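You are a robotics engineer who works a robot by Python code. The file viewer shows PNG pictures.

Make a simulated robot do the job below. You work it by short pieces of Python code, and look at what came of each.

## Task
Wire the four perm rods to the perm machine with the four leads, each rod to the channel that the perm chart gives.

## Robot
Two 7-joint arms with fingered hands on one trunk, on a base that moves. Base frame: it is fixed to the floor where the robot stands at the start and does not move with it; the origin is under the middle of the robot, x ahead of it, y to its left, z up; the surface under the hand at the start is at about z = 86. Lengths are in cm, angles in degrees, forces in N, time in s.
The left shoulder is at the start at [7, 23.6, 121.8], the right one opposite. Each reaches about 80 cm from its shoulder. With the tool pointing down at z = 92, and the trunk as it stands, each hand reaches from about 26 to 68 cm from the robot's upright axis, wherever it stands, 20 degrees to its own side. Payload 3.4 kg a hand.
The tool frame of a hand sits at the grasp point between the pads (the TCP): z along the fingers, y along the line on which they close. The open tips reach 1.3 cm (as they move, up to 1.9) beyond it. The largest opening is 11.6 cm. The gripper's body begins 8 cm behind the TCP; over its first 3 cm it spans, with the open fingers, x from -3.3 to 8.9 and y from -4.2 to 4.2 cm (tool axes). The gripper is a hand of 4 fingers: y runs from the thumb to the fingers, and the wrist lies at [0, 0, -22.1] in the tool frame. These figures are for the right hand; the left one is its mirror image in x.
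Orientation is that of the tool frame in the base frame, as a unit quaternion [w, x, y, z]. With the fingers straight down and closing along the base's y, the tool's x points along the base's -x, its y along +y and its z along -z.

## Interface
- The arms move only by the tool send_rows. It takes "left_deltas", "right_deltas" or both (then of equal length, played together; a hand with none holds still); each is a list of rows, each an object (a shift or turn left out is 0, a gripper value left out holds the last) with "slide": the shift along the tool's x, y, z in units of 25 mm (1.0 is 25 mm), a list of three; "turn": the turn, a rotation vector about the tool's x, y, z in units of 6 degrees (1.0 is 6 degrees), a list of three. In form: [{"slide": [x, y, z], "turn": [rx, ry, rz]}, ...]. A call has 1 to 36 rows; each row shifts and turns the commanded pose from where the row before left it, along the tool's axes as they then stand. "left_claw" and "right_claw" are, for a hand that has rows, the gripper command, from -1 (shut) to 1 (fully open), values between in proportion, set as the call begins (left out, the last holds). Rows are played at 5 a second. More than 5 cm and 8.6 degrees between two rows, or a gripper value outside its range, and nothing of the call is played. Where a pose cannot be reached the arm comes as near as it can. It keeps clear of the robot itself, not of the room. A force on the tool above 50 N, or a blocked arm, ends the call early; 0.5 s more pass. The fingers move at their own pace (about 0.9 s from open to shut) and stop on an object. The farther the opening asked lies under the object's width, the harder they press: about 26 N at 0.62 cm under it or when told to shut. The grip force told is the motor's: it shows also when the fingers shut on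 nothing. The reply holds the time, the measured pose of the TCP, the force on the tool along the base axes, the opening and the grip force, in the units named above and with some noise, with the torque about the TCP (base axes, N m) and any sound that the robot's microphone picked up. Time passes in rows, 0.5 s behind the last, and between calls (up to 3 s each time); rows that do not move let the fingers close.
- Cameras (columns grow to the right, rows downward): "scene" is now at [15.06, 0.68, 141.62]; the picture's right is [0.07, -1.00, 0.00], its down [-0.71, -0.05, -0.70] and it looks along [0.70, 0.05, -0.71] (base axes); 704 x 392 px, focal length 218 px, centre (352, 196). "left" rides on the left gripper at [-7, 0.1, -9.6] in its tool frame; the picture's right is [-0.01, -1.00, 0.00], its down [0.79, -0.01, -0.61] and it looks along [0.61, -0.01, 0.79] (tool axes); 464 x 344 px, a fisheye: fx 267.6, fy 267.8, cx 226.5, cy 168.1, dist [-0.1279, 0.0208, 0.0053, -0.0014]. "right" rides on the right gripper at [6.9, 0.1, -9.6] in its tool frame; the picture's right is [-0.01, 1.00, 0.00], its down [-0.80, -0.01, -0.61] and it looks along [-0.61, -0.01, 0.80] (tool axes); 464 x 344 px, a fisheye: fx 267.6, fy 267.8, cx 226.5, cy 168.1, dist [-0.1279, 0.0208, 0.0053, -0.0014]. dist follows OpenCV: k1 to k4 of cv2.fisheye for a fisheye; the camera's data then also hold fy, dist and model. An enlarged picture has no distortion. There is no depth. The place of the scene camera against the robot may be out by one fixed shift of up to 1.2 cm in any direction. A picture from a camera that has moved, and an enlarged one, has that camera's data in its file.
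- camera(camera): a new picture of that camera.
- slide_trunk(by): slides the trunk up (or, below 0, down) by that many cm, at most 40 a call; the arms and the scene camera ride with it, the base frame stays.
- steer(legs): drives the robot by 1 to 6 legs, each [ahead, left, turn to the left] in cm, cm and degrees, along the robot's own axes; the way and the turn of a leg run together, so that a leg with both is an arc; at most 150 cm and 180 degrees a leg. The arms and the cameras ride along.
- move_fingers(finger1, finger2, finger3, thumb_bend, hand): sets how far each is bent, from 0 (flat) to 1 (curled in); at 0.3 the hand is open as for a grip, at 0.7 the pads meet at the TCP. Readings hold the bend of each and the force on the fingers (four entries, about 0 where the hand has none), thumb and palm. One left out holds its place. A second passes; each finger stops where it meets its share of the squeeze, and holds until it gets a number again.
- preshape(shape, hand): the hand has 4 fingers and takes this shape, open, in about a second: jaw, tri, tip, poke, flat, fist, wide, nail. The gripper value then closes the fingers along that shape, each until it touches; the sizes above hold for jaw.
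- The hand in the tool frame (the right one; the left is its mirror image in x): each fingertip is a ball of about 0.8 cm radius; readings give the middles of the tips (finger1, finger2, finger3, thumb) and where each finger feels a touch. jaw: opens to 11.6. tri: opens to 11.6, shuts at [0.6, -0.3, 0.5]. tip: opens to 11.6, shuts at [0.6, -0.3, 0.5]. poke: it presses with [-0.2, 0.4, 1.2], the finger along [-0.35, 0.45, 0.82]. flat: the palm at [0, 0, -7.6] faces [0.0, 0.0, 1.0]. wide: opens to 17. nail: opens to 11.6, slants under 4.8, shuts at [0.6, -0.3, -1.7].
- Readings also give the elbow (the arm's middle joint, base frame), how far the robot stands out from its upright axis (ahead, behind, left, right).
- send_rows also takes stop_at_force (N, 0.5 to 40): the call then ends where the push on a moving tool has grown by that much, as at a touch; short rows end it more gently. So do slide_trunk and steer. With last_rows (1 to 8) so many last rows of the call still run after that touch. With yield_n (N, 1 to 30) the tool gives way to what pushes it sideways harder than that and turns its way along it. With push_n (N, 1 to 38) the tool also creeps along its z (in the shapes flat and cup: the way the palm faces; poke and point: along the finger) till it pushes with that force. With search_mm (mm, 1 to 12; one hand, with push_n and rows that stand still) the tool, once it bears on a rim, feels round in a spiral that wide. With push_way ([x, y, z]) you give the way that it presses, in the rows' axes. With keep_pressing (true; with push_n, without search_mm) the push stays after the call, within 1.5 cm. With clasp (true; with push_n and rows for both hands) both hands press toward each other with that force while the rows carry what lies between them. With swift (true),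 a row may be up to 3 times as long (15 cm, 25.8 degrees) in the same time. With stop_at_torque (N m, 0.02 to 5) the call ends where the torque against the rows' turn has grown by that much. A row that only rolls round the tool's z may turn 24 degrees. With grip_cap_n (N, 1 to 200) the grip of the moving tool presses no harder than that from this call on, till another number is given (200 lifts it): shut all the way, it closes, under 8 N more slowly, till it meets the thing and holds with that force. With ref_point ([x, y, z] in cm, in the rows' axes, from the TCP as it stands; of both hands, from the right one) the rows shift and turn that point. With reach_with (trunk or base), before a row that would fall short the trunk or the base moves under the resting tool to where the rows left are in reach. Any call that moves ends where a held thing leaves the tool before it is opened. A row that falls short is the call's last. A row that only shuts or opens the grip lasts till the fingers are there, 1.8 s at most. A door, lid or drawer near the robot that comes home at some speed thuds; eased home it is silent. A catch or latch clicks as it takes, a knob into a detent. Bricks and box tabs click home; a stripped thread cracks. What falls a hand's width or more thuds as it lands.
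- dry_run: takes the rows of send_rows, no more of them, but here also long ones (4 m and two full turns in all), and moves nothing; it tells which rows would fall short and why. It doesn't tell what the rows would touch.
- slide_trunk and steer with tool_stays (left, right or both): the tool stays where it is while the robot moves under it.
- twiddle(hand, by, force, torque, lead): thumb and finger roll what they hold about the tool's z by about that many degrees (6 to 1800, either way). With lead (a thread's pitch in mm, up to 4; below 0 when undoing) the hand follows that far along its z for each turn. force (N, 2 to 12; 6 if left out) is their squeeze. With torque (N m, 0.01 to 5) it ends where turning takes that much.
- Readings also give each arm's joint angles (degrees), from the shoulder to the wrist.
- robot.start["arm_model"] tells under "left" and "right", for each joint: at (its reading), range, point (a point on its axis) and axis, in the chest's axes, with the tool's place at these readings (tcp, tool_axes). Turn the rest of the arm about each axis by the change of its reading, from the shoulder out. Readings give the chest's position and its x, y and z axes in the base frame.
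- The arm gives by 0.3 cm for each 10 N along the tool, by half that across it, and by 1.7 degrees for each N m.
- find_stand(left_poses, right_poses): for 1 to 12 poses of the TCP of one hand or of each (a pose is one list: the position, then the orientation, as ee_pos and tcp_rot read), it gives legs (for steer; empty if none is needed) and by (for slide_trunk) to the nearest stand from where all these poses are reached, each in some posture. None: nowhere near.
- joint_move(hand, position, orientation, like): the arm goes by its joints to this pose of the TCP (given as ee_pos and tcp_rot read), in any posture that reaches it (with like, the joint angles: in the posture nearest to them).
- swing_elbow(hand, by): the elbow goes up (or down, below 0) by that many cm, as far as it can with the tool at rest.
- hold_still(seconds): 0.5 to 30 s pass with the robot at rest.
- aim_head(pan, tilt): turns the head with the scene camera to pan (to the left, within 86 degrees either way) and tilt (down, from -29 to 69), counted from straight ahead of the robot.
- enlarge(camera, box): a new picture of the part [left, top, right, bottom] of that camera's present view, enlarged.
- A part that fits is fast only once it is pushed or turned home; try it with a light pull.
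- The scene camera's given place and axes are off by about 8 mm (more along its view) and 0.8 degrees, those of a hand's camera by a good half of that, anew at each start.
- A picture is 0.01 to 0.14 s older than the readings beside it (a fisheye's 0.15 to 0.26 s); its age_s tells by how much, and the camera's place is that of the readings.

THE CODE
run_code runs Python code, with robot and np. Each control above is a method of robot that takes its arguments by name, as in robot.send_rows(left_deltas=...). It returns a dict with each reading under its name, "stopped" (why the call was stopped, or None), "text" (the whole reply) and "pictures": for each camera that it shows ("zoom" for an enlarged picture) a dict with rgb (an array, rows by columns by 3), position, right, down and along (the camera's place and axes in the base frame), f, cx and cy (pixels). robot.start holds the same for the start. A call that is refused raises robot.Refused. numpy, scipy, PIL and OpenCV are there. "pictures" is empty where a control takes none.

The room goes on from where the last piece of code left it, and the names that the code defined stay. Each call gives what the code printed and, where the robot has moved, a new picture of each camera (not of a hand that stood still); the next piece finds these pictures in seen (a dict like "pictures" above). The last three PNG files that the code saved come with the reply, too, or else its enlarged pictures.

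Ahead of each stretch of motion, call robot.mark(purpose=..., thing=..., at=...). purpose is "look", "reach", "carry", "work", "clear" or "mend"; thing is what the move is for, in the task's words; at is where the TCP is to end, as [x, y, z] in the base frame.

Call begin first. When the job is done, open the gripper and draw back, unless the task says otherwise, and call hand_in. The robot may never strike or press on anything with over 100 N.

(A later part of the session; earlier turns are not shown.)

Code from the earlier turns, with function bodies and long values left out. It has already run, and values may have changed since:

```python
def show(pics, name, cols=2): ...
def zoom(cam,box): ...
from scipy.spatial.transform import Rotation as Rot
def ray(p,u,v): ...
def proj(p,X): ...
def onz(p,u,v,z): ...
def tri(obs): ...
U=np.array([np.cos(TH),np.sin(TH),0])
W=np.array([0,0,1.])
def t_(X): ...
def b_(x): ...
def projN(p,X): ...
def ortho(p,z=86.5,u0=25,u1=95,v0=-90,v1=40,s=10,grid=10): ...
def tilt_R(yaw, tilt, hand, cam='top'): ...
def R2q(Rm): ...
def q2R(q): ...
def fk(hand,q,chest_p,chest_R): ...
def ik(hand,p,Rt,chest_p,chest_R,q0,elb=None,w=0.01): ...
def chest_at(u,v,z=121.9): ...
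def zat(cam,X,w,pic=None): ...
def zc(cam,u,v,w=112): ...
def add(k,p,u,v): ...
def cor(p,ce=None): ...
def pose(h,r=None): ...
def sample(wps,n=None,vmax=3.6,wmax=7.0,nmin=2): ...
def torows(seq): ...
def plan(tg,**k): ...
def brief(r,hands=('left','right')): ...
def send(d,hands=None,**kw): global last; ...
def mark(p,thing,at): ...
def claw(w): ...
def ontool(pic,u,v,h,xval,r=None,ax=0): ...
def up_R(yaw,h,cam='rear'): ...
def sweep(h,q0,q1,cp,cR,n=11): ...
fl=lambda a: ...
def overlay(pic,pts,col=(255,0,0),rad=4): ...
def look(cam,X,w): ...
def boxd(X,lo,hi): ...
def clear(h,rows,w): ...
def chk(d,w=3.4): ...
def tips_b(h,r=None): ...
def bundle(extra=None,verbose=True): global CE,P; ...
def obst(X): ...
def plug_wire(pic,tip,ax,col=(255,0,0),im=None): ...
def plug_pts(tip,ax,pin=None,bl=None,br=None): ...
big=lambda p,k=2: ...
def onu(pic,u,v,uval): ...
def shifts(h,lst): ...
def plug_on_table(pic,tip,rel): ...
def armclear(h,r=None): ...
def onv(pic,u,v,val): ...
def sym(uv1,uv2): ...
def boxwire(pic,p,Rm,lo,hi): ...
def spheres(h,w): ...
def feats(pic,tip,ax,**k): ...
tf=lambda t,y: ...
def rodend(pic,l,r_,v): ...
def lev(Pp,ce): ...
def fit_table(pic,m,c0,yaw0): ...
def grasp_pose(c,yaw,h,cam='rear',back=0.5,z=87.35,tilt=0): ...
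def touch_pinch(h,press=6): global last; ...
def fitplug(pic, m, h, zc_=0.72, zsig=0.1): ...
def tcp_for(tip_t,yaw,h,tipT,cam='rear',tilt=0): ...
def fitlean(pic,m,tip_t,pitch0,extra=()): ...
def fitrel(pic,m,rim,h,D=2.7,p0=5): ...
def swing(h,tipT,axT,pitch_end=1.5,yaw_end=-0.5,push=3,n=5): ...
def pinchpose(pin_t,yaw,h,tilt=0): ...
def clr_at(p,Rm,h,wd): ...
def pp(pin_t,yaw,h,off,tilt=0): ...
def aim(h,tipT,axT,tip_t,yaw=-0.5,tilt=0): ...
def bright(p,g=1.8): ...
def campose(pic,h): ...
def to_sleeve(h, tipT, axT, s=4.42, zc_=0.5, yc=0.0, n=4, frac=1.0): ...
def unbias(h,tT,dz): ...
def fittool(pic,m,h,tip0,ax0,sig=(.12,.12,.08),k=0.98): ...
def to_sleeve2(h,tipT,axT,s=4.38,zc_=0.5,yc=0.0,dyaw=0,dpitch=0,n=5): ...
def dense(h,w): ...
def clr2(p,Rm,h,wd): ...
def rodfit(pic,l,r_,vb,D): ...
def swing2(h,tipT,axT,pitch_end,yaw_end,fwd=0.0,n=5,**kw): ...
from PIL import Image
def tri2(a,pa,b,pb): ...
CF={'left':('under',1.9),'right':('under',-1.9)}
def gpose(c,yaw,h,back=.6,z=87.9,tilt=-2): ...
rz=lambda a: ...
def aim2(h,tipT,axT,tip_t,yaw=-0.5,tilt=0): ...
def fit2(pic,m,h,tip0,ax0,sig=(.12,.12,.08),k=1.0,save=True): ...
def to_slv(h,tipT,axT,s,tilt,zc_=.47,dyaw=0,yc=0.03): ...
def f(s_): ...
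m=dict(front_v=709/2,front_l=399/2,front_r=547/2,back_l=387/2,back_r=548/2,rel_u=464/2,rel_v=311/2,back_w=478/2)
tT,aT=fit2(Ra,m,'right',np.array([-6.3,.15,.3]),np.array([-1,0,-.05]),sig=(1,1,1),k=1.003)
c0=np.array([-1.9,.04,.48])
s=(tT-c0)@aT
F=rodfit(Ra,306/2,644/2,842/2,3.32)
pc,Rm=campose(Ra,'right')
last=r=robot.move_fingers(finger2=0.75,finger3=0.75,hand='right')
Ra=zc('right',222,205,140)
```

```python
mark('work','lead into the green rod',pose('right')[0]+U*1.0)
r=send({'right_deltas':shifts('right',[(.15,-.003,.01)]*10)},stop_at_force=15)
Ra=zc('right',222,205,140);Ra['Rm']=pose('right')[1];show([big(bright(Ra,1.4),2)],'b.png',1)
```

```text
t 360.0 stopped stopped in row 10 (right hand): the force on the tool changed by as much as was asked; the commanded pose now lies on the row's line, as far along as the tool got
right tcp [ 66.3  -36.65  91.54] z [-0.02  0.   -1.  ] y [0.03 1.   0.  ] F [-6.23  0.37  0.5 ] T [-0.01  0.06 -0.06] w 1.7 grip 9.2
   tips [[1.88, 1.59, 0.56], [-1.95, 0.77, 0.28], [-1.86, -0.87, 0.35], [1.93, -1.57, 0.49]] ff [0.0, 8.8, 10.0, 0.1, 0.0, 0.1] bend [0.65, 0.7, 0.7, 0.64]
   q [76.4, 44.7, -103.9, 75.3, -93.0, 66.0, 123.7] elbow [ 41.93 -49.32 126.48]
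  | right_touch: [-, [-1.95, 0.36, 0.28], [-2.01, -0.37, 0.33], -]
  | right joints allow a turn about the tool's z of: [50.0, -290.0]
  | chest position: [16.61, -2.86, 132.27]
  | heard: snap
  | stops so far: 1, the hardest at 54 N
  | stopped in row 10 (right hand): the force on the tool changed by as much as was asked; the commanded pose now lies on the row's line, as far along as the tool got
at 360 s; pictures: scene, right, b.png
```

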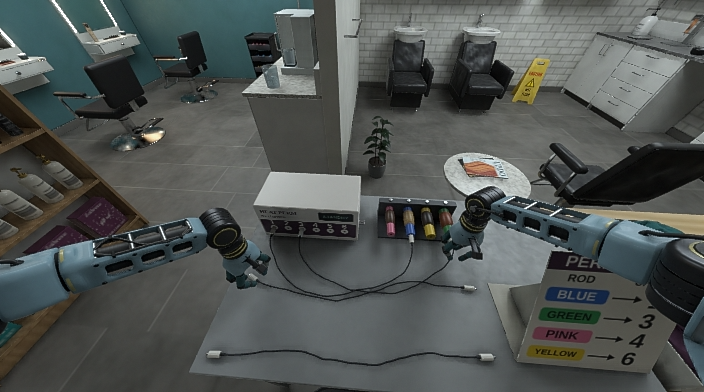

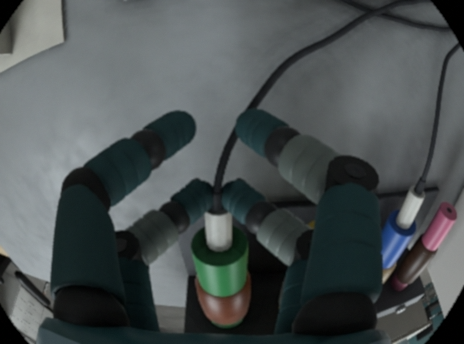

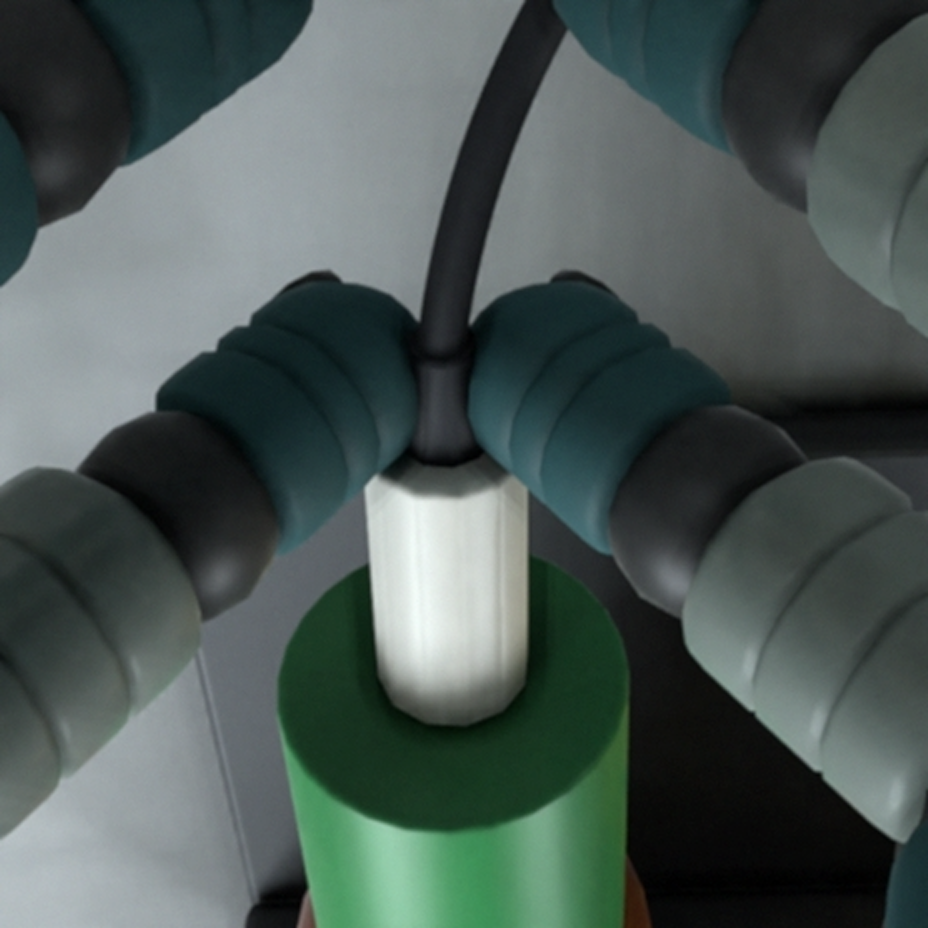

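```python
sc=robot.camera(camera='scene')['pictures']['scene'];sc['cam']='scene'
Zm=look('scene',b_((56,-8,86.7)),340)
Image.fromarray(ortho(cor(Zm),z=86.3,u0=44,u1=76,v0=-50,v1=32,s=15,grid=5)).save('a.png')
CF['right']=('top',1.9)
cR=np.array([57.27,-40.09,86.7]);g,Rg=gpose(cR,-91.5,'right',z=89.6,tilt=-2)
p,Rm=pose('right');rz=lambda a:Rm@Rot.from_rotvec([0,0,np.radians(a)]).as_matrix()
w=[(p+b_((-.25,0,.3)),Rm),(p+b_((-.9,0,2.3)),rz(-3)),(b_((61.5,-37,94)),rz(-36)),(b_((58,-37.4,92.3)),rz(-76)),(g,Rg)]
d=plan({'right':w},vmax=1.9,wmax=7.4);chk(d,2.1);print(t_(g),max(np.linalg.norm(x.get('turn',[0]))*6 for x in d['right_deltas']))
```

```text
right 17 rows; clearance {'rods': (2.6, 'mid', 0), 'chart': (3.5, 'camera', 11), 'table': (2.2, 'tip', 16)}
every row is in reach
[ 57.33 -37.61  89.6 ] 6.467506581045461
at 360 s; pictures: scene, a.png
```

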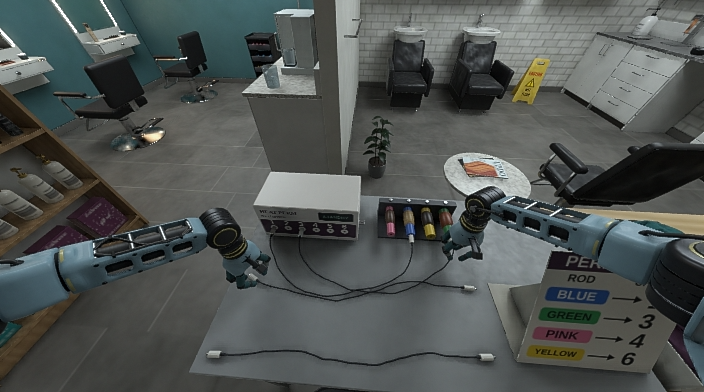

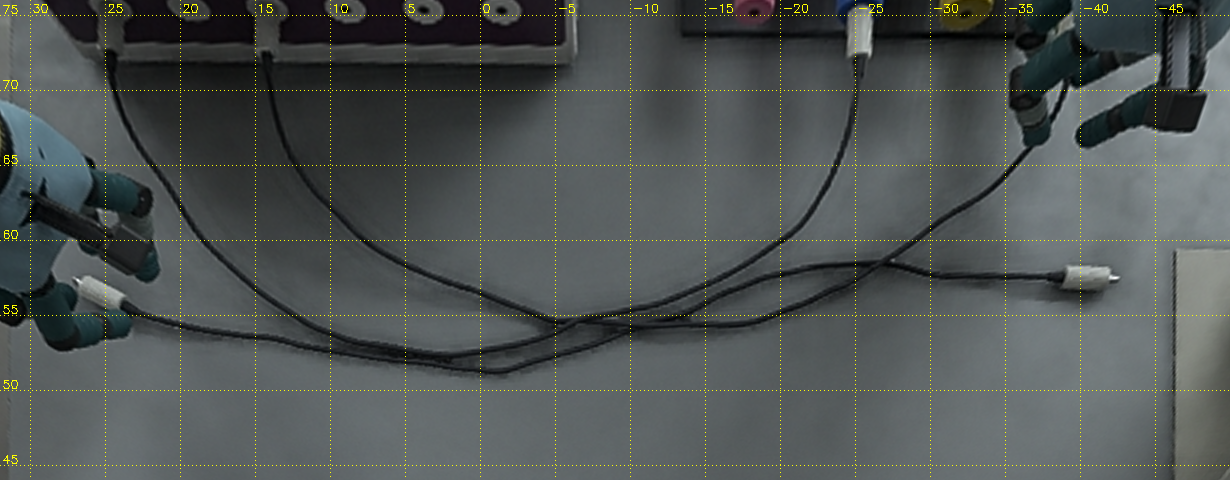

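```python
La=look('left',b_((55.81,24.81,86.7)),110);La['Rm']=pose('left')[1];show([big(bright(La,1.2),2)],'b.png',1)
Rr=look('right',b_(cR),90);show([big(Rr,2)],'a.png',1)
```

```text
at 360 s; pictures: b.png, a.png
```

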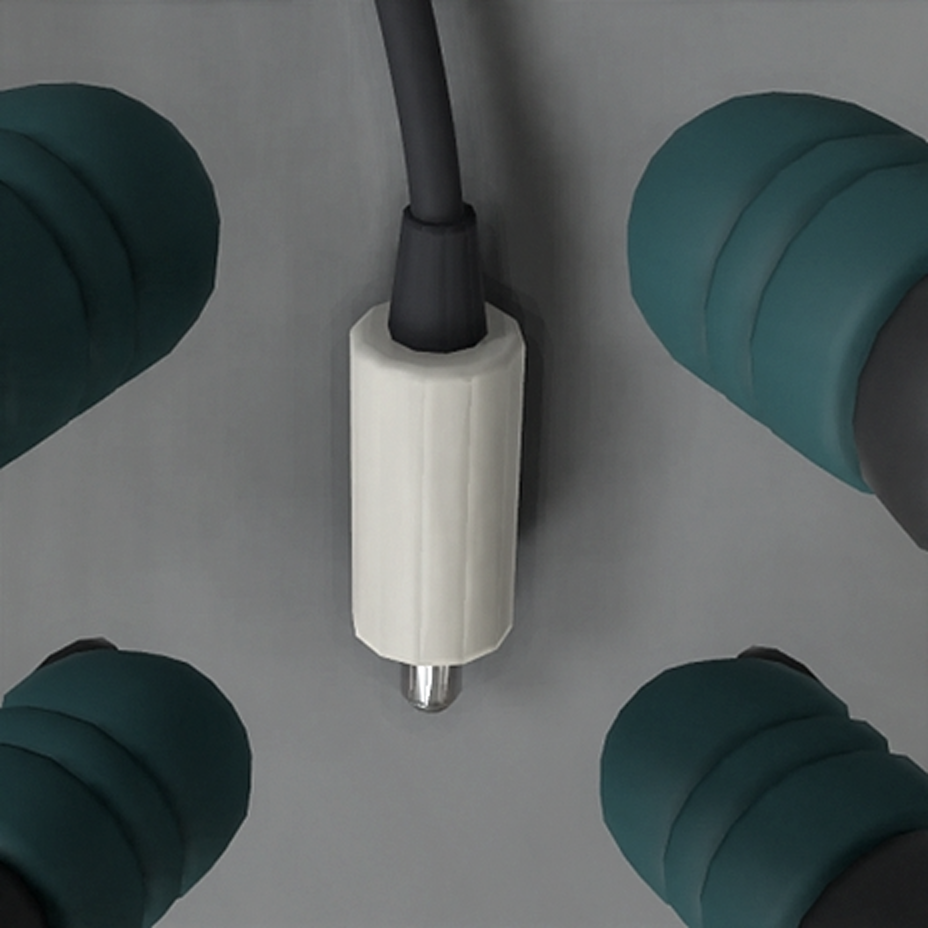

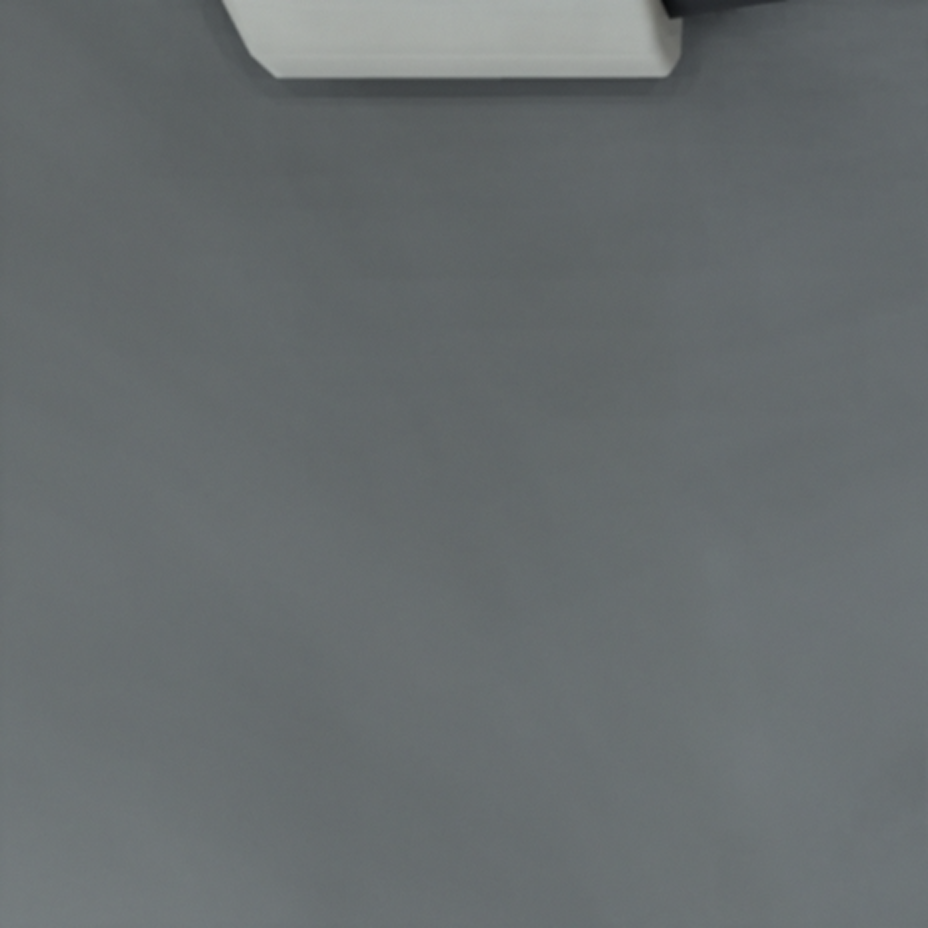

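```python
m=dict(pin_v=713/2,pin_u=431/2,front_v=665/2,front_l=354/2,front_r=514/2,back_l=350/2,back_r=526/2,back_w=378/2,rel_v=199/2,rel_u=439/2)
cL,yL=fit_table(La,m,(55.8,24.8),63.6)
gl,Rgl=gpose(cL,yL,'left',back=.2,z=87.95,tilt=-2)
g,Rg=gpose(cR,-91.5,'right',back=.2,z=89.4,tilt=-2)
p,Rm=pose('right')
mark('clear','lead plug in the green rod',p+b_((-.9,0,2.3)))
r=send({'right_deltas':shifts('right',[(-.15,0,0),(-.15,0,.1)])},right_claw=claw(2.1))
p,Rm=pose('right');rz=lambda a:Rm@Rot.from_rotvec([0,0,np.radians(a)]).as_matrix()
w=[(p+b_((-.7,0,2.2)),rz(-4)),(b_((61.5,-37,94)),rz(-36)),(b_((58,-37.4,92.3)),rz(-76)),(g,Rg)]
d=plan({'right':w},vmax=1.9,wmax=8.0)
n=len(d['right_deltas']);dl=plan({'left':[(gl+W*1.2,Rgl),(gl,Rgl)]},n=7)['left_deltas'];d['left_deltas']=[{}]*(n-7)+dl
chk(d,2.1);print(n,max(np.linalg.norm(x.get('turn',[0]))*6 for x in d['right_deltas']))
mark('reach','third lead (both plugs)',g)
r=send(d,left_claw=claw(1.9));armclear('right')
La=zc('left',222,195,130);La['Rm']=pose('left')[1];show([big(bright(La,1.2),2)],'a.png',1)
Ra=zc('right',215,110,150);Ra['Rm']=pose('right')[1];show([big(bright(Ra,1.2),2)],'b.png',1)
```

```text
centre [56.05 24.77] yaw 62.7 [-2.9  0.5  2.2 -0.6  0.  -0.3  0.3 -0.4  0.9  0.1]
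t 360.9 stopped None
right tcp [ 66.32 -36.51  91.74] z [-0.02  0.   -1.  ] y [0.02 1.   0.  ] F [-1.14  0.08  0.8 ] T [ 0.03 -0.01 -0.01] w 2.09 grip 0.1
   tips [[1.9, 1.85, 0.42], [-1.96, 1.93, 0.49], [-1.86, -2.0, 0.45], [1.84, -1.78, 0.46]] ff [0.0, 0.0, 0.0, 0.0, 0.0, 0.0] bend [0.63, 0.62, 0.62, 0.63]
   q [76.8, 45.3, -103.9, 76.6, -93.4, 66.1, 124.4] elbow [ 41.73 -49.45 126.88]
  | right joints allow a turn about the tool's z of: [40.0, -290.0]
  | chest position: [16.74, -2.69, 132.31]
  | stops so far: 1, the hardest at 54 N
right 16 rows; clearance {'rods': (2.5, 'mid', 0), 'chart': (3.5, 'camera', 10), 'table': (2.0, 'tip', 15)}
left 16 rows; clearance {'machine': (9.7, 'knuckle', 15), 'table': (0.6, 'tip', 15)}
every row is in reach
16 6.841515758698286
t 364.6 stopped None
right tcp [ 57.29 -38.27  89.47] z [ 0.    0.03 -1.  ] y [-1.    0.02  0.  ] F [ 0.31 -0.64  0.3 ] T [0.   0.   0.01] w 2.03 grip 0.0
   tips [[1.9, 1.85, 0.42], [-1.96, 1.93, 0.49], [-1.93, -1.83, 0.48], [1.84, -1.78, 0.46]] ff [0.0, 0.0, 0.0, 0.0, 0.0, 0.0] bend [0.63, 0.62, 0.62, 0.63]
   q [75.7, 61.1, -109.9, 99.3, -102.4, 58.3, 43.7] elbow [ 36.27 -54.74 127.7 ]
left tcp [55.37 23.02 87.95] z [-0.02 -0.04 -1.  ] y [ 0.89 -0.45  0.  ] F [-0.79  0.17  0.5 ] T [ 0.04 -0.01 -0.01] w 1.82 grip 0.0
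   tips [[-1.88, 1.65, 0.49], [1.88, 1.73, 0.43], [1.88, -1.67, 0.42], [-1.94, -1.76, 0.51]] ff [0.0, 0.1, 0.0, 0.0, 0.0, 0.1] bend [0.64, 0.63, 0.64, 0.64]
   q [53.4, 65.2, -86.1, 100.9, 70.3, -64.0, 12.2] elbow [ 33.2   38.84 124.13]
  | left joints allow a turn about the tool's z of: [180.0, -160.0]
  | right joints allow a turn about the tool's z of: [130.0, -210.0]
  | chest position: [16.74, -2.7, 132.35]
  | stops so far: 1, the hardest at 54 N
forearm axis to chart 5.7
at 365 s; pictures: scene, right, left, a.png, b.png
```

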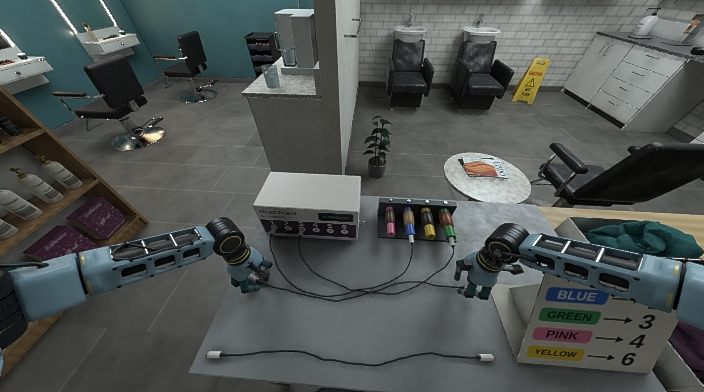

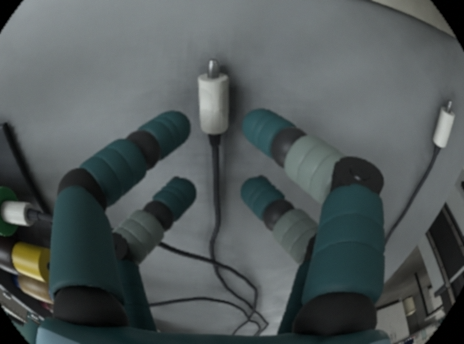

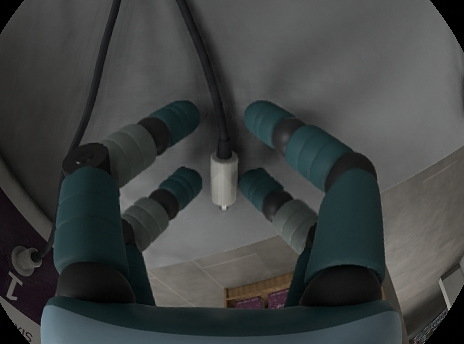

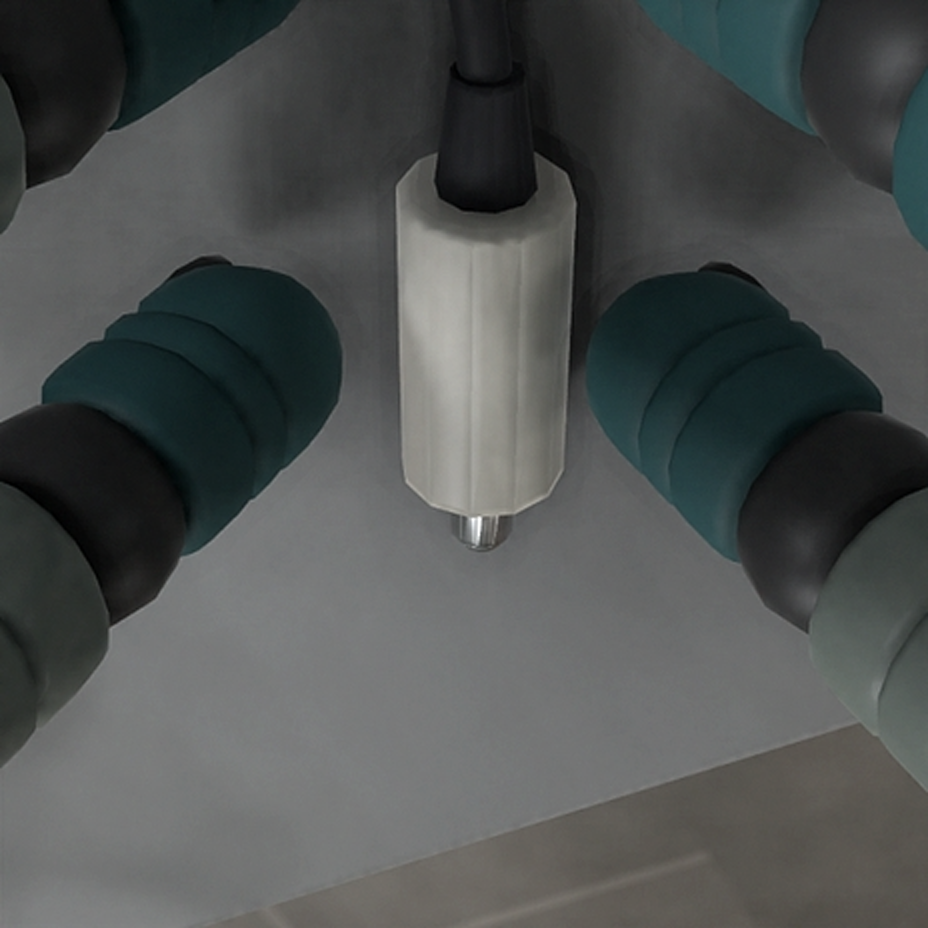

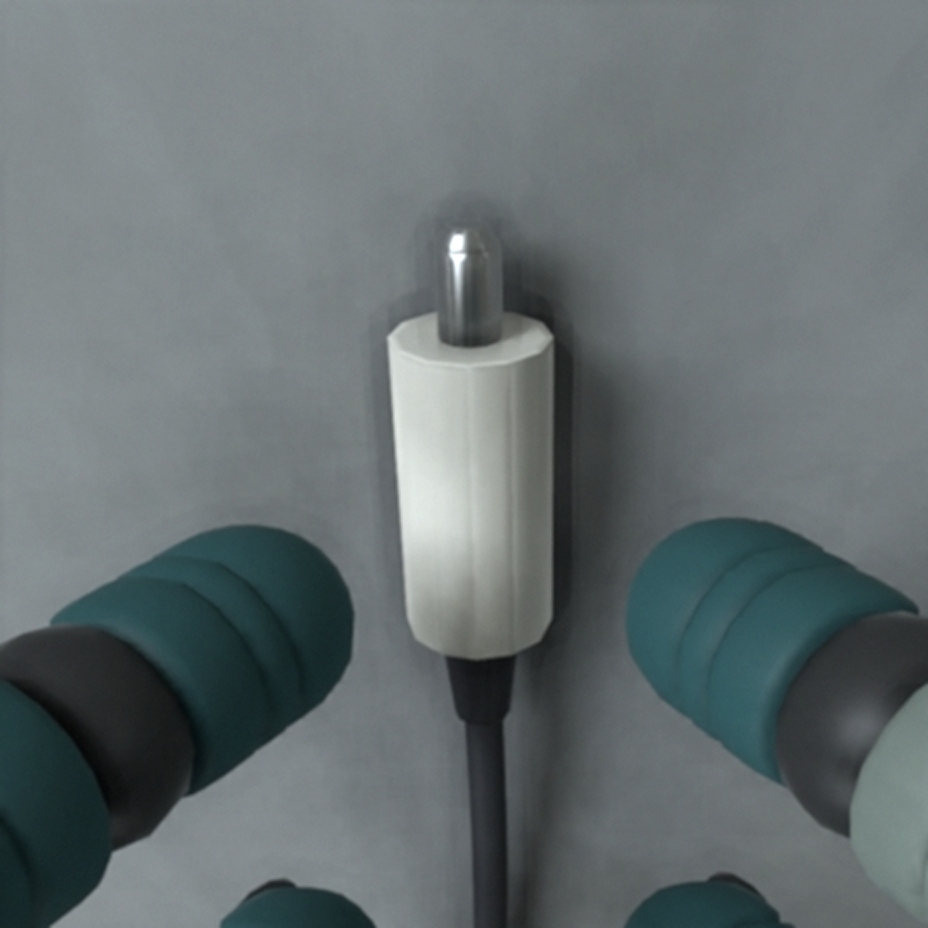

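```python
m=dict(pin_v=226/2,pin_u=469/2,front_v=309/2,front_w=365/2,front_l=387/2,front_r=555/2,back_v=660/2,back_l=405/2,back_r=554/2,rel_v=726/2,rel_u=482/2)
cR,yR=fit_table(Ra,m,(57.3,-40.1),-91)
tT,aT=fit2(Ra,m,'right',np.array([4.4,0,2.7]),np.array([1,0,0]),sig=(1,1,1),k=1.0,save=False)
def fore(p,Rm,el):
    wr=p-Rm[:,2]*22.1;X=np.array([t_(wr+(el-wr)*s) for s in np.linspace(0,1,40)]);dd=obst(X)['chart'];return round(dd.min(),2),round(float(dd.argmin()/39*np.linalg.norm(el-wr)),1)
el=np.array(last['right_elbow'])
for tl in (-2,-1):
    g,Rg=gpose(cR,yR,'right',back=.3,z=87.4,tilt=tl);print(t_(g),fore(g,Rg,el-W*1.2),fore(g,Rg,el+b_((0,3,3))))
S=look('scene',b_((54,-42,111)),130);show([S],'a.png',1)
```

```text
centre [ 57.33 -40.15] yaw -92.5 [-1.4 -0.1 -0.5  0.6  0.6 -0.4  1.6  1.1 -1.3  0.1  0.1]
tipT [ 4.22 -0.05  2.71] axT [ 1.    0.02 -0.02] pitch -0.4 yaw -92.5 sleeveT [-0.13 -0.14  2.79] res [-0.9 -0.1  0.   0.3  0.9 -0.7  1.   1.3 -1.5 -0.3  0.1 -0.2 -0.1  0. ]
[ 57.42 -37.98  87.4 ] (np.float64(5.23), 6.5) (np.float64(5.98), 6.7)
[ 57.43 -37.97  87.4 ] (np.float64(5.48), 7.3) (np.float64(6.25), 6.7)
at 365 s; pictures: a.png
```

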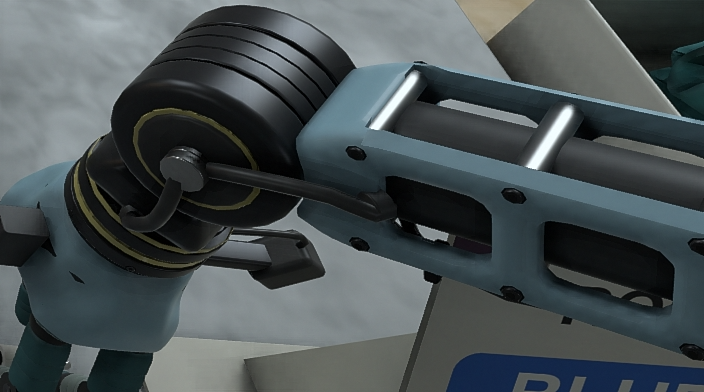

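```python
g,Rg=gpose(cR,yR,'right',back=.3,z=87.85,tilt=-1)
d=plan({'right':[(g,Rg)]},n=4)
d['left_deltas']=[{}]*2+[{'slide':fl(np.array([0,-.09,.06])/2.5)}]*2
r=send(d,right_claw=claw(1.75));armclear('right')
La=zc('left',222,195,130);La['Rm']=pose('left')[1]
Ra=zc('right',215,125,150);Ra['Rm']=pose('right')[1];show([big(bright(La,1.2),2)],'a.png',1);show([big(bright(Ra,1.2),2)],'b.png',1)
```

```text
t 365.8 stopped None
right tcp [ 57.51 -37.86  87.85] z [-0.    0.02 -1.  ] y [-1.    0.04  0.  ] F [0.89 0.11 0.3 ] T [-0.02  0.01 -0.02] w 1.67 grip 0.1
   tips [[1.93, 1.63, 0.52], [-1.94, 1.57, 0.48], [-1.88, -1.54, 0.52], [1.95, -1.71, 0.49]] ff [0.1, 0.0, 0.0, 0.0, 0.0, 0.0] bend [0.64, 0.64, 0.64, 0.64]
   q [73.8, 58.6, -110.1, 96.7, -103.3, 56.8, 45.6] elbow [ 36.99 -54.07 127.04]
left tcp [54.93 23.08 87.96] z [-0.02 -0.04 -1.  ] y [ 0.89 -0.45  0.  ] F [ 0.34 -0.86 -0.1 ] T [-0.01  0.   -0.02] w 1.82 grip 0.1
   tips [[-1.88, 1.65, 0.49], [1.88, 1.73, 0.43], [1.88, -1.67, 0.42], [-1.94, -1.76, 0.51]] ff [0.1, 0.0, 0.1, 0.0, 0.1, 0.0] bend [0.64, 0.63, 0.64, 0.64]
   q [53.2, 65.5, -86.2, 101.1, 70.2, -63.7, 12.3] elbow [ 32.81  39.13 124.09]
  | left joints allow a turn about the tool's z of: [180.0, -160.0]
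  | right joints allow a turn about the tool's z of: [130.0, -220.0]
  | chest position: [16.75, -2.69, 132.35]
  | stops so far: 1, the hardest at 54 N
forearm axis to chart 5.6
at 366 s; pictures: scene, right, a.png, b.png
```

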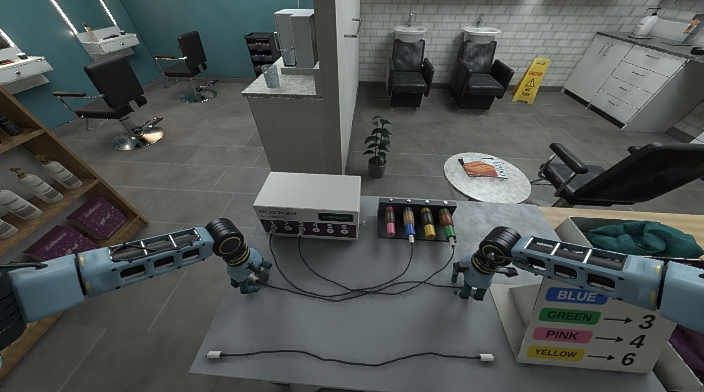

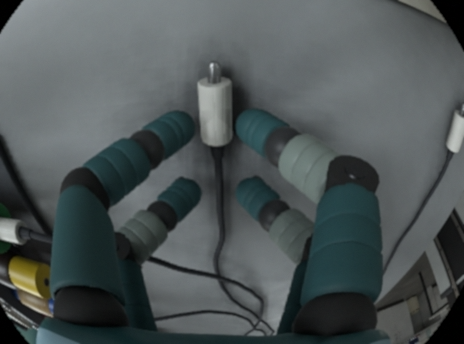

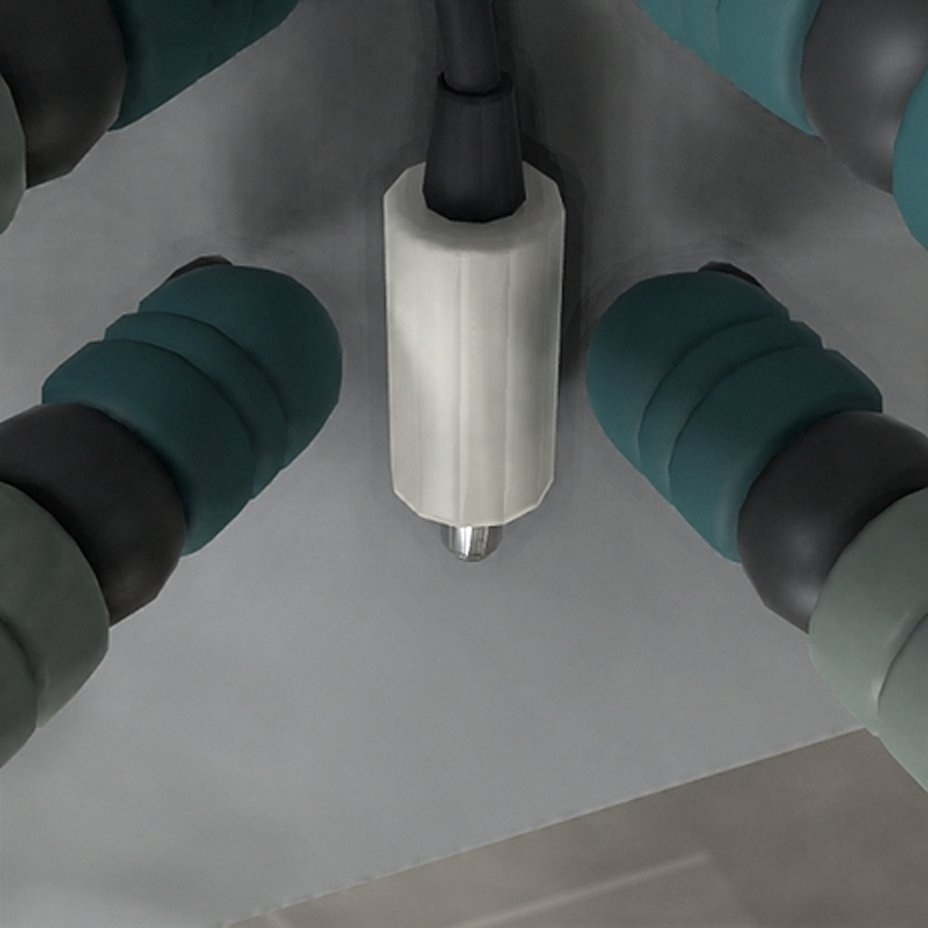

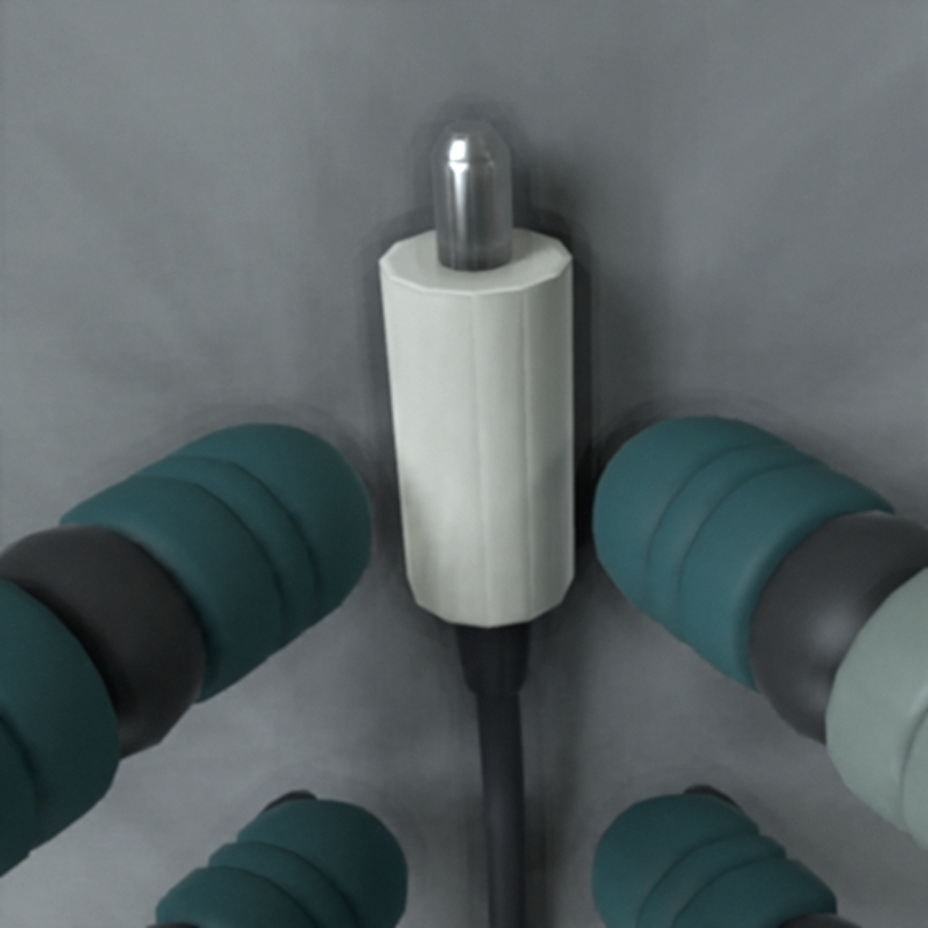

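```python
dn=lambda y:[{'slide':fl(np.array([0,y/2,.11])/2.5)}]*2+[{'slide':[0,0,.11/2.5]}]*6
r=send({'left_deltas':dn(-.08),'right_deltas':dn(.04)},left_claw=claw(1.58),stop_at_force=3.5)
r=send({'left_deltas':[{}]*3,'right_deltas':[{}]*3},push_n=6)
L_tab=zc('left',222,195,130);L_tab['Rm']=pose('left')[1];R_tab2=zc('right',215,125,150);R_tab2['Rm']=pose('right')[1];tabr=last
show([big(bright(L_tab,1.2),2)],'a.png',1);show([big(bright(R_tab2,1.2),2)],'b.png',1)
```

```text
t 367.6 stopped stopped in row 7 (left hand): the force on the tool changed by as much as was asked; the commanded pose now lies on the row's line, as far along as the tool got
left tcp [54.92 23.06 87.46] z [-0.02 -0.03 -1.  ] y [ 0.89 -0.46 -0.  ] F [ 0.03 -0.22  0.6 ] T [ 0.02 -0.03 -0.01] w 1.58 grip 0.1
   tips [[-1.92, 1.65, 0.46], [1.91, 1.59, 0.47], [1.89, -1.57, 0.45], [-1.86, -1.55, 0.58]] ff [0.0, 0.8, 0.6, 0.0, 0.0, 0.1] bend [0.65, 0.65, 0.65, 0.65]
   q [52.8, 65.2, -86.3, 100.7, 69.8, -63.3, 12.4] elbow [ 32.99  39.2  124.06]
right tcp [ 57.28 -37.91  87.35] z [-0.    0.02 -1.  ] y [-1.    0.04  0.  ] F [0.32 0.63 1.9 ] T [-0.02  0.01  0.01] w 1.73 grip 0.2
   tips [[1.89, 1.67, 0.57], [-1.94, 1.57, 0.48], [-1.9, -1.69, 0.42], [1.95, -1.71, 0.49]] ff [0.6, 0.0, 0.1, 0.1, 0.9, 0.0] bend [0.64, 0.64, 0.64, 0.64]
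   q [73.3, 58.3, -110.2, 96.2, -103.6, 56.4, 45.7] elbow [ 37.   -53.43 126.6 ]
  | left_touch: [-, [2.27, 1.71, 1.49], [2.33, -1.6, 1.44], -]
  | right_touch: [[2.31, 1.87, 1.33], -, -, [2.28, -1.82, 1.37]]
  | left joints allow a turn about the tool's z of: [180.0, -160.0]
  | right joints allow a turn about the tool's z of: [130.0, -220.0]
  | chest position: [16.71, -2.72, 132.34]
  | stops so far: 1, the hardest at 54 N
  | stopped in row 7 (left hand): the force on the tool changed by as much as was asked; the commanded pose now lies on the row's line, as far along as the tool got
t 368.3 stopped None
left tcp [54.89 23.07 87.47] z [-0.02 -0.03 -1.  ] y [ 0.89 -0.46 -0.  ] F [-0.6   0.42  5.  ] T [ 0.16  0.02 -0.02] w 1.58 grip 0.1
   tips [[-1.92, 1.65, 0.46], [1.91, 1.59, 0.47], [1.9, -1.45, 0.52], [-1.86, -1.55, 0.58]] ff [0.1, 0.7, 5.0, 0.0, 0.0, 0.0] bend [0.65, 0.64, 0.65, 0.65]
   q [52.8, 65.0, -86.3, 100.5, 69.7, -63.4, 12.4] elbow [ 33.15  39.19 123.88]
right tcp [ 57.27 -37.9   87.33] z [-0.    0.02 -1.  ] y [-1.    0.04  0.  ] F [0.07 0.19 6.2 ] T [-0.09 -0.01  0.05] w 1.78 grip 0.1
   tips [[1.84, 1.76, 0.36], [-1.94, 1.57, 0.48], [-1.9, -1.69, 0.42], [1.86, -1.71, 0.42]] ff [2.5, 0.0, 0.1, 0.0, 3.4, 0.0] bend [0.64, 0.64, 0.64, 0.64]
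   q [73.2, 58.2, -110.2, 96.0, -103.7, 56.3, 45.7] elbow [ 36.84 -53.86 126.43]
  | left_mean force: [-0.33, -0.23, 3.6]
  | left_touch: [-, [2.27, 1.73, 1.45], [2.33, -1.78, 1.44], -]
  | right_mean force: [0.06, 0.1, 3.23]
  | right_touch: [[2.31, 1.75, 1.44], -, -, [2.33, -1.76, 1.31]]
  | left joints allow a turn about the tool's z of: [180.0, -160.0]
  | right joints allow a turn about the tool's z of: [130.0, -220.0]
  | chest position: [16.57, -2.81, 132.45]
  | stops so far: 1, the hardest at 54 N
at 368 s; pictures: scene, right, left, a.png, b.png
```

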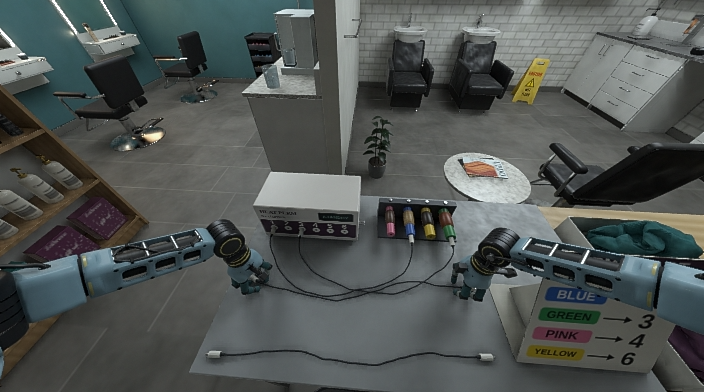

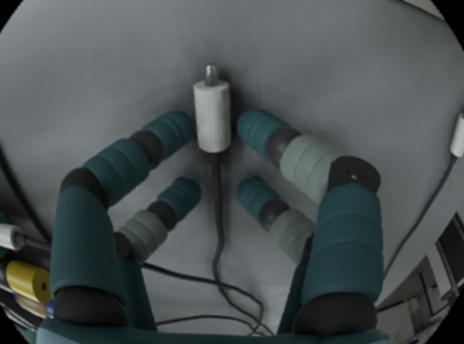

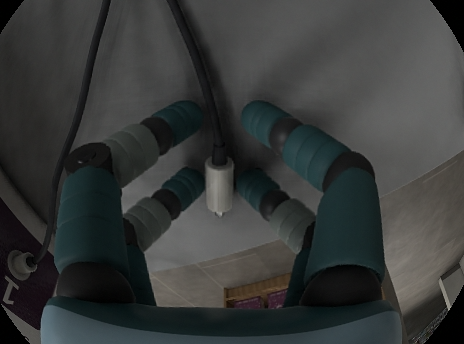

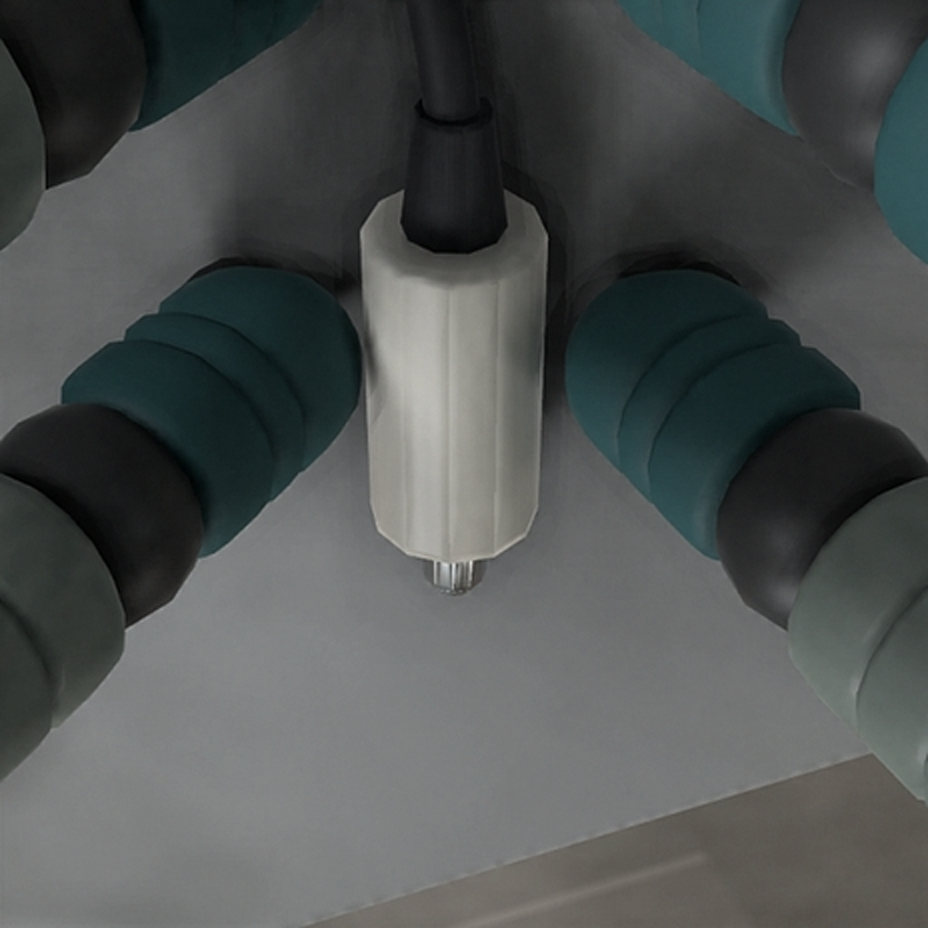

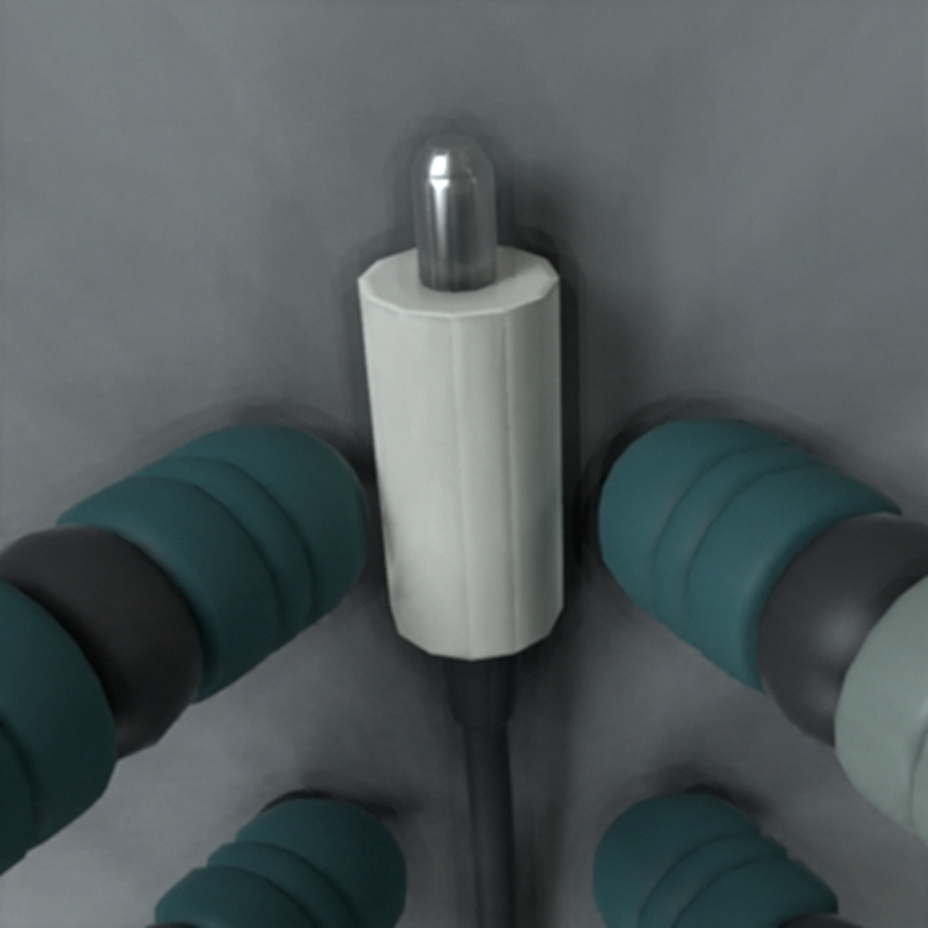

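```python
last=r=robot.move_fingers(finger2=0.725,finger3=0.725,hand='left');brief(r,['left'])
last=r=robot.move_fingers(finger1=0.725,thumb_bend=0.72,hand='right');brief(r,['right'])
ok=min(r['left_finger forces'][1:3])>2 and r['right_finger forces'][0]>2 and r['right_finger forces'][4]>2
if ok:
    mark('carry','third lead to channel 4 and the pink rod',pose('right')[0]+W*1.5)
    st=[(0,0,.2),(0,0,.4),(0,0,.5),(0,0,.5)]
    r=send({'left_deltas':shifts('left',st),'right_deltas':shifts('right',st)})
La=zc('left',222,195,130);La['Rm']=pose('left')[1]
Ra=zc('right',215,125,150);Ra['Rm']=pose('right')[1];show([big(bright(La,1.2),2)],'a.png',1);show([big(bright(Ra,1.2),2)],'b.png',1)
```

```text
t 369.7 stopped None
left tcp [54.97 23.01 87.48] z [-0.01 -0.03 -1.  ] y [ 0.89 -0.46 -0.  ] F [-1.33  0.14  8.9 ] T [ 0.18 -0.13  0.  ] w 1.7 grip 7.3
   tips [[-1.92, 1.65, 0.46], [1.95, 1.33, 0.5], [1.9, -1.17, 0.53], [-1.86, -1.55, 0.58]] ff [0.1, 7.8, 6.9, 0.0, 0.0, 0.1] bend [0.65, 0.66, 0.67, 0.65]
   q [52.8, 65.1, -86.3, 100.7, 69.5, -63.3, 12.6] elbow [ 33.07  38.97 123.96]
  | left_mean force: [-0.36, -0.11, 7.62]
  | left_touch: [-, [2.1, 1.09, 1.06], [2.15, -0.84, 0.96], -]
  | right_mean force: [0.52, 0.94, 7.02]
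  | right_touch: [[2.32, 1.85, 1.39], -, -, [2.3, -1.83, 1.44]]
  | chest position: [16.45, -2.86, 132.34]
  | stops so far: 1, the hardest at 54 N
t 370.6 stopped None
right tcp [ 57.46 -37.9   87.44] z [ 0.01  0.02 -1.  ] y [-1.    0.04 -0.01] F [2.78 0.09 8.4 ] T [-0.19 -0.04  0.05] w 1.01 grip 10.0
   tips [[1.92, 1.49, 0.53], [-1.94, 1.57, 0.48], [-1.87, -1.73, 0.53], [1.88, -1.0, 0.52]] ff [7.2, 0.0, 0.0, 0.0, 11.4, 0.0] bend [0.65, 0.64, 0.64, 0.7]
   q [73.3, 58.1, -110.1, 95.9, -103.8, 56.5, 45.7] elbow [ 37.27 -53.74 126.55]
  | left_mean force: [-1.46, -0.34, 8.75]
  | left_touch: [-, [2.31, 1.31, 1.16], [2.01, -0.9, 0.84], -]
  | right_mean force: [2.02, 0.98, 8.69]
  | right_touch: [[2.07, 1.09, 0.92], -, -, [2.01, -0.69, 1.08]]
  | chest position: [16.45, -2.86, 132.34]
  | stops so far: 1, the hardest at 54 N
t 372.0 stopped None
left tcp [54.96 23.13 88.78] z [-0.01 -0.03 -1.  ] y [ 0.89 -0.46  0.  ] F [-0.57  0.2   0.3 ] T [ 0.03 -0.    0.  ] w 1.7 grip 4.5
   tips [[-1.92, 1.65, 0.46], [1.97, 1.6, 0.72], [1.87, -0.92, 0.54], [-1.86, -1.55, 0.58]] ff [0.1, 4.4, 4.3, 0.0, 0.0, 0.0] bend [0.65, 0.64, 0.69, 0.65]
   q [53.6, 66.7, -85.4, 102.8, 70.6, -64.9, 12.5] elbow [ 32.56  39.47 124.66]
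right tcp [ 57.27 -37.83  88.79] z [-0.    0.02 -1.  ] y [-1.    0.05  0.  ] F [ 0.89  0.43 -0.3 ] T [ 0.03 -0.01  0.01] w 1.06 grip 4.5
   tips [[1.82, 1.56, 0.53], [-1.94, 1.57, 0.48], [-1.87, -1.73, 0.53], [1.88, -1.0, 0.52]] ff [4.5, 0.0, 0.1, 0.0, 4.3, 0.1] bend [0.64, 0.64, 0.64, 0.7]
   q [74.5, 59.9, -109.5, 98.5, -103.4, 58.2, 45.9] elbow [ 36.39 -54.14 127.1 ]
  | left_touch: [-, [1.87, 0.89, 0.85], [1.96, -0.35, 0.85], -]
  | right_touch: [[1.87, 0.94, 0.75], -, -, [1.91, -0.47, 0.76]]
  | left joints allow a turn about the tool's z of: [180.0, -160.0]
  | right joints allow a turn about the tool's z of: [130.0, -220.0]
  | chest position: [16.62, -2.76, 132.49]
  | stops so far: 1, the hardest at 54 N
at 372 s; pictures: scene, right, left, a.png, b.png
```

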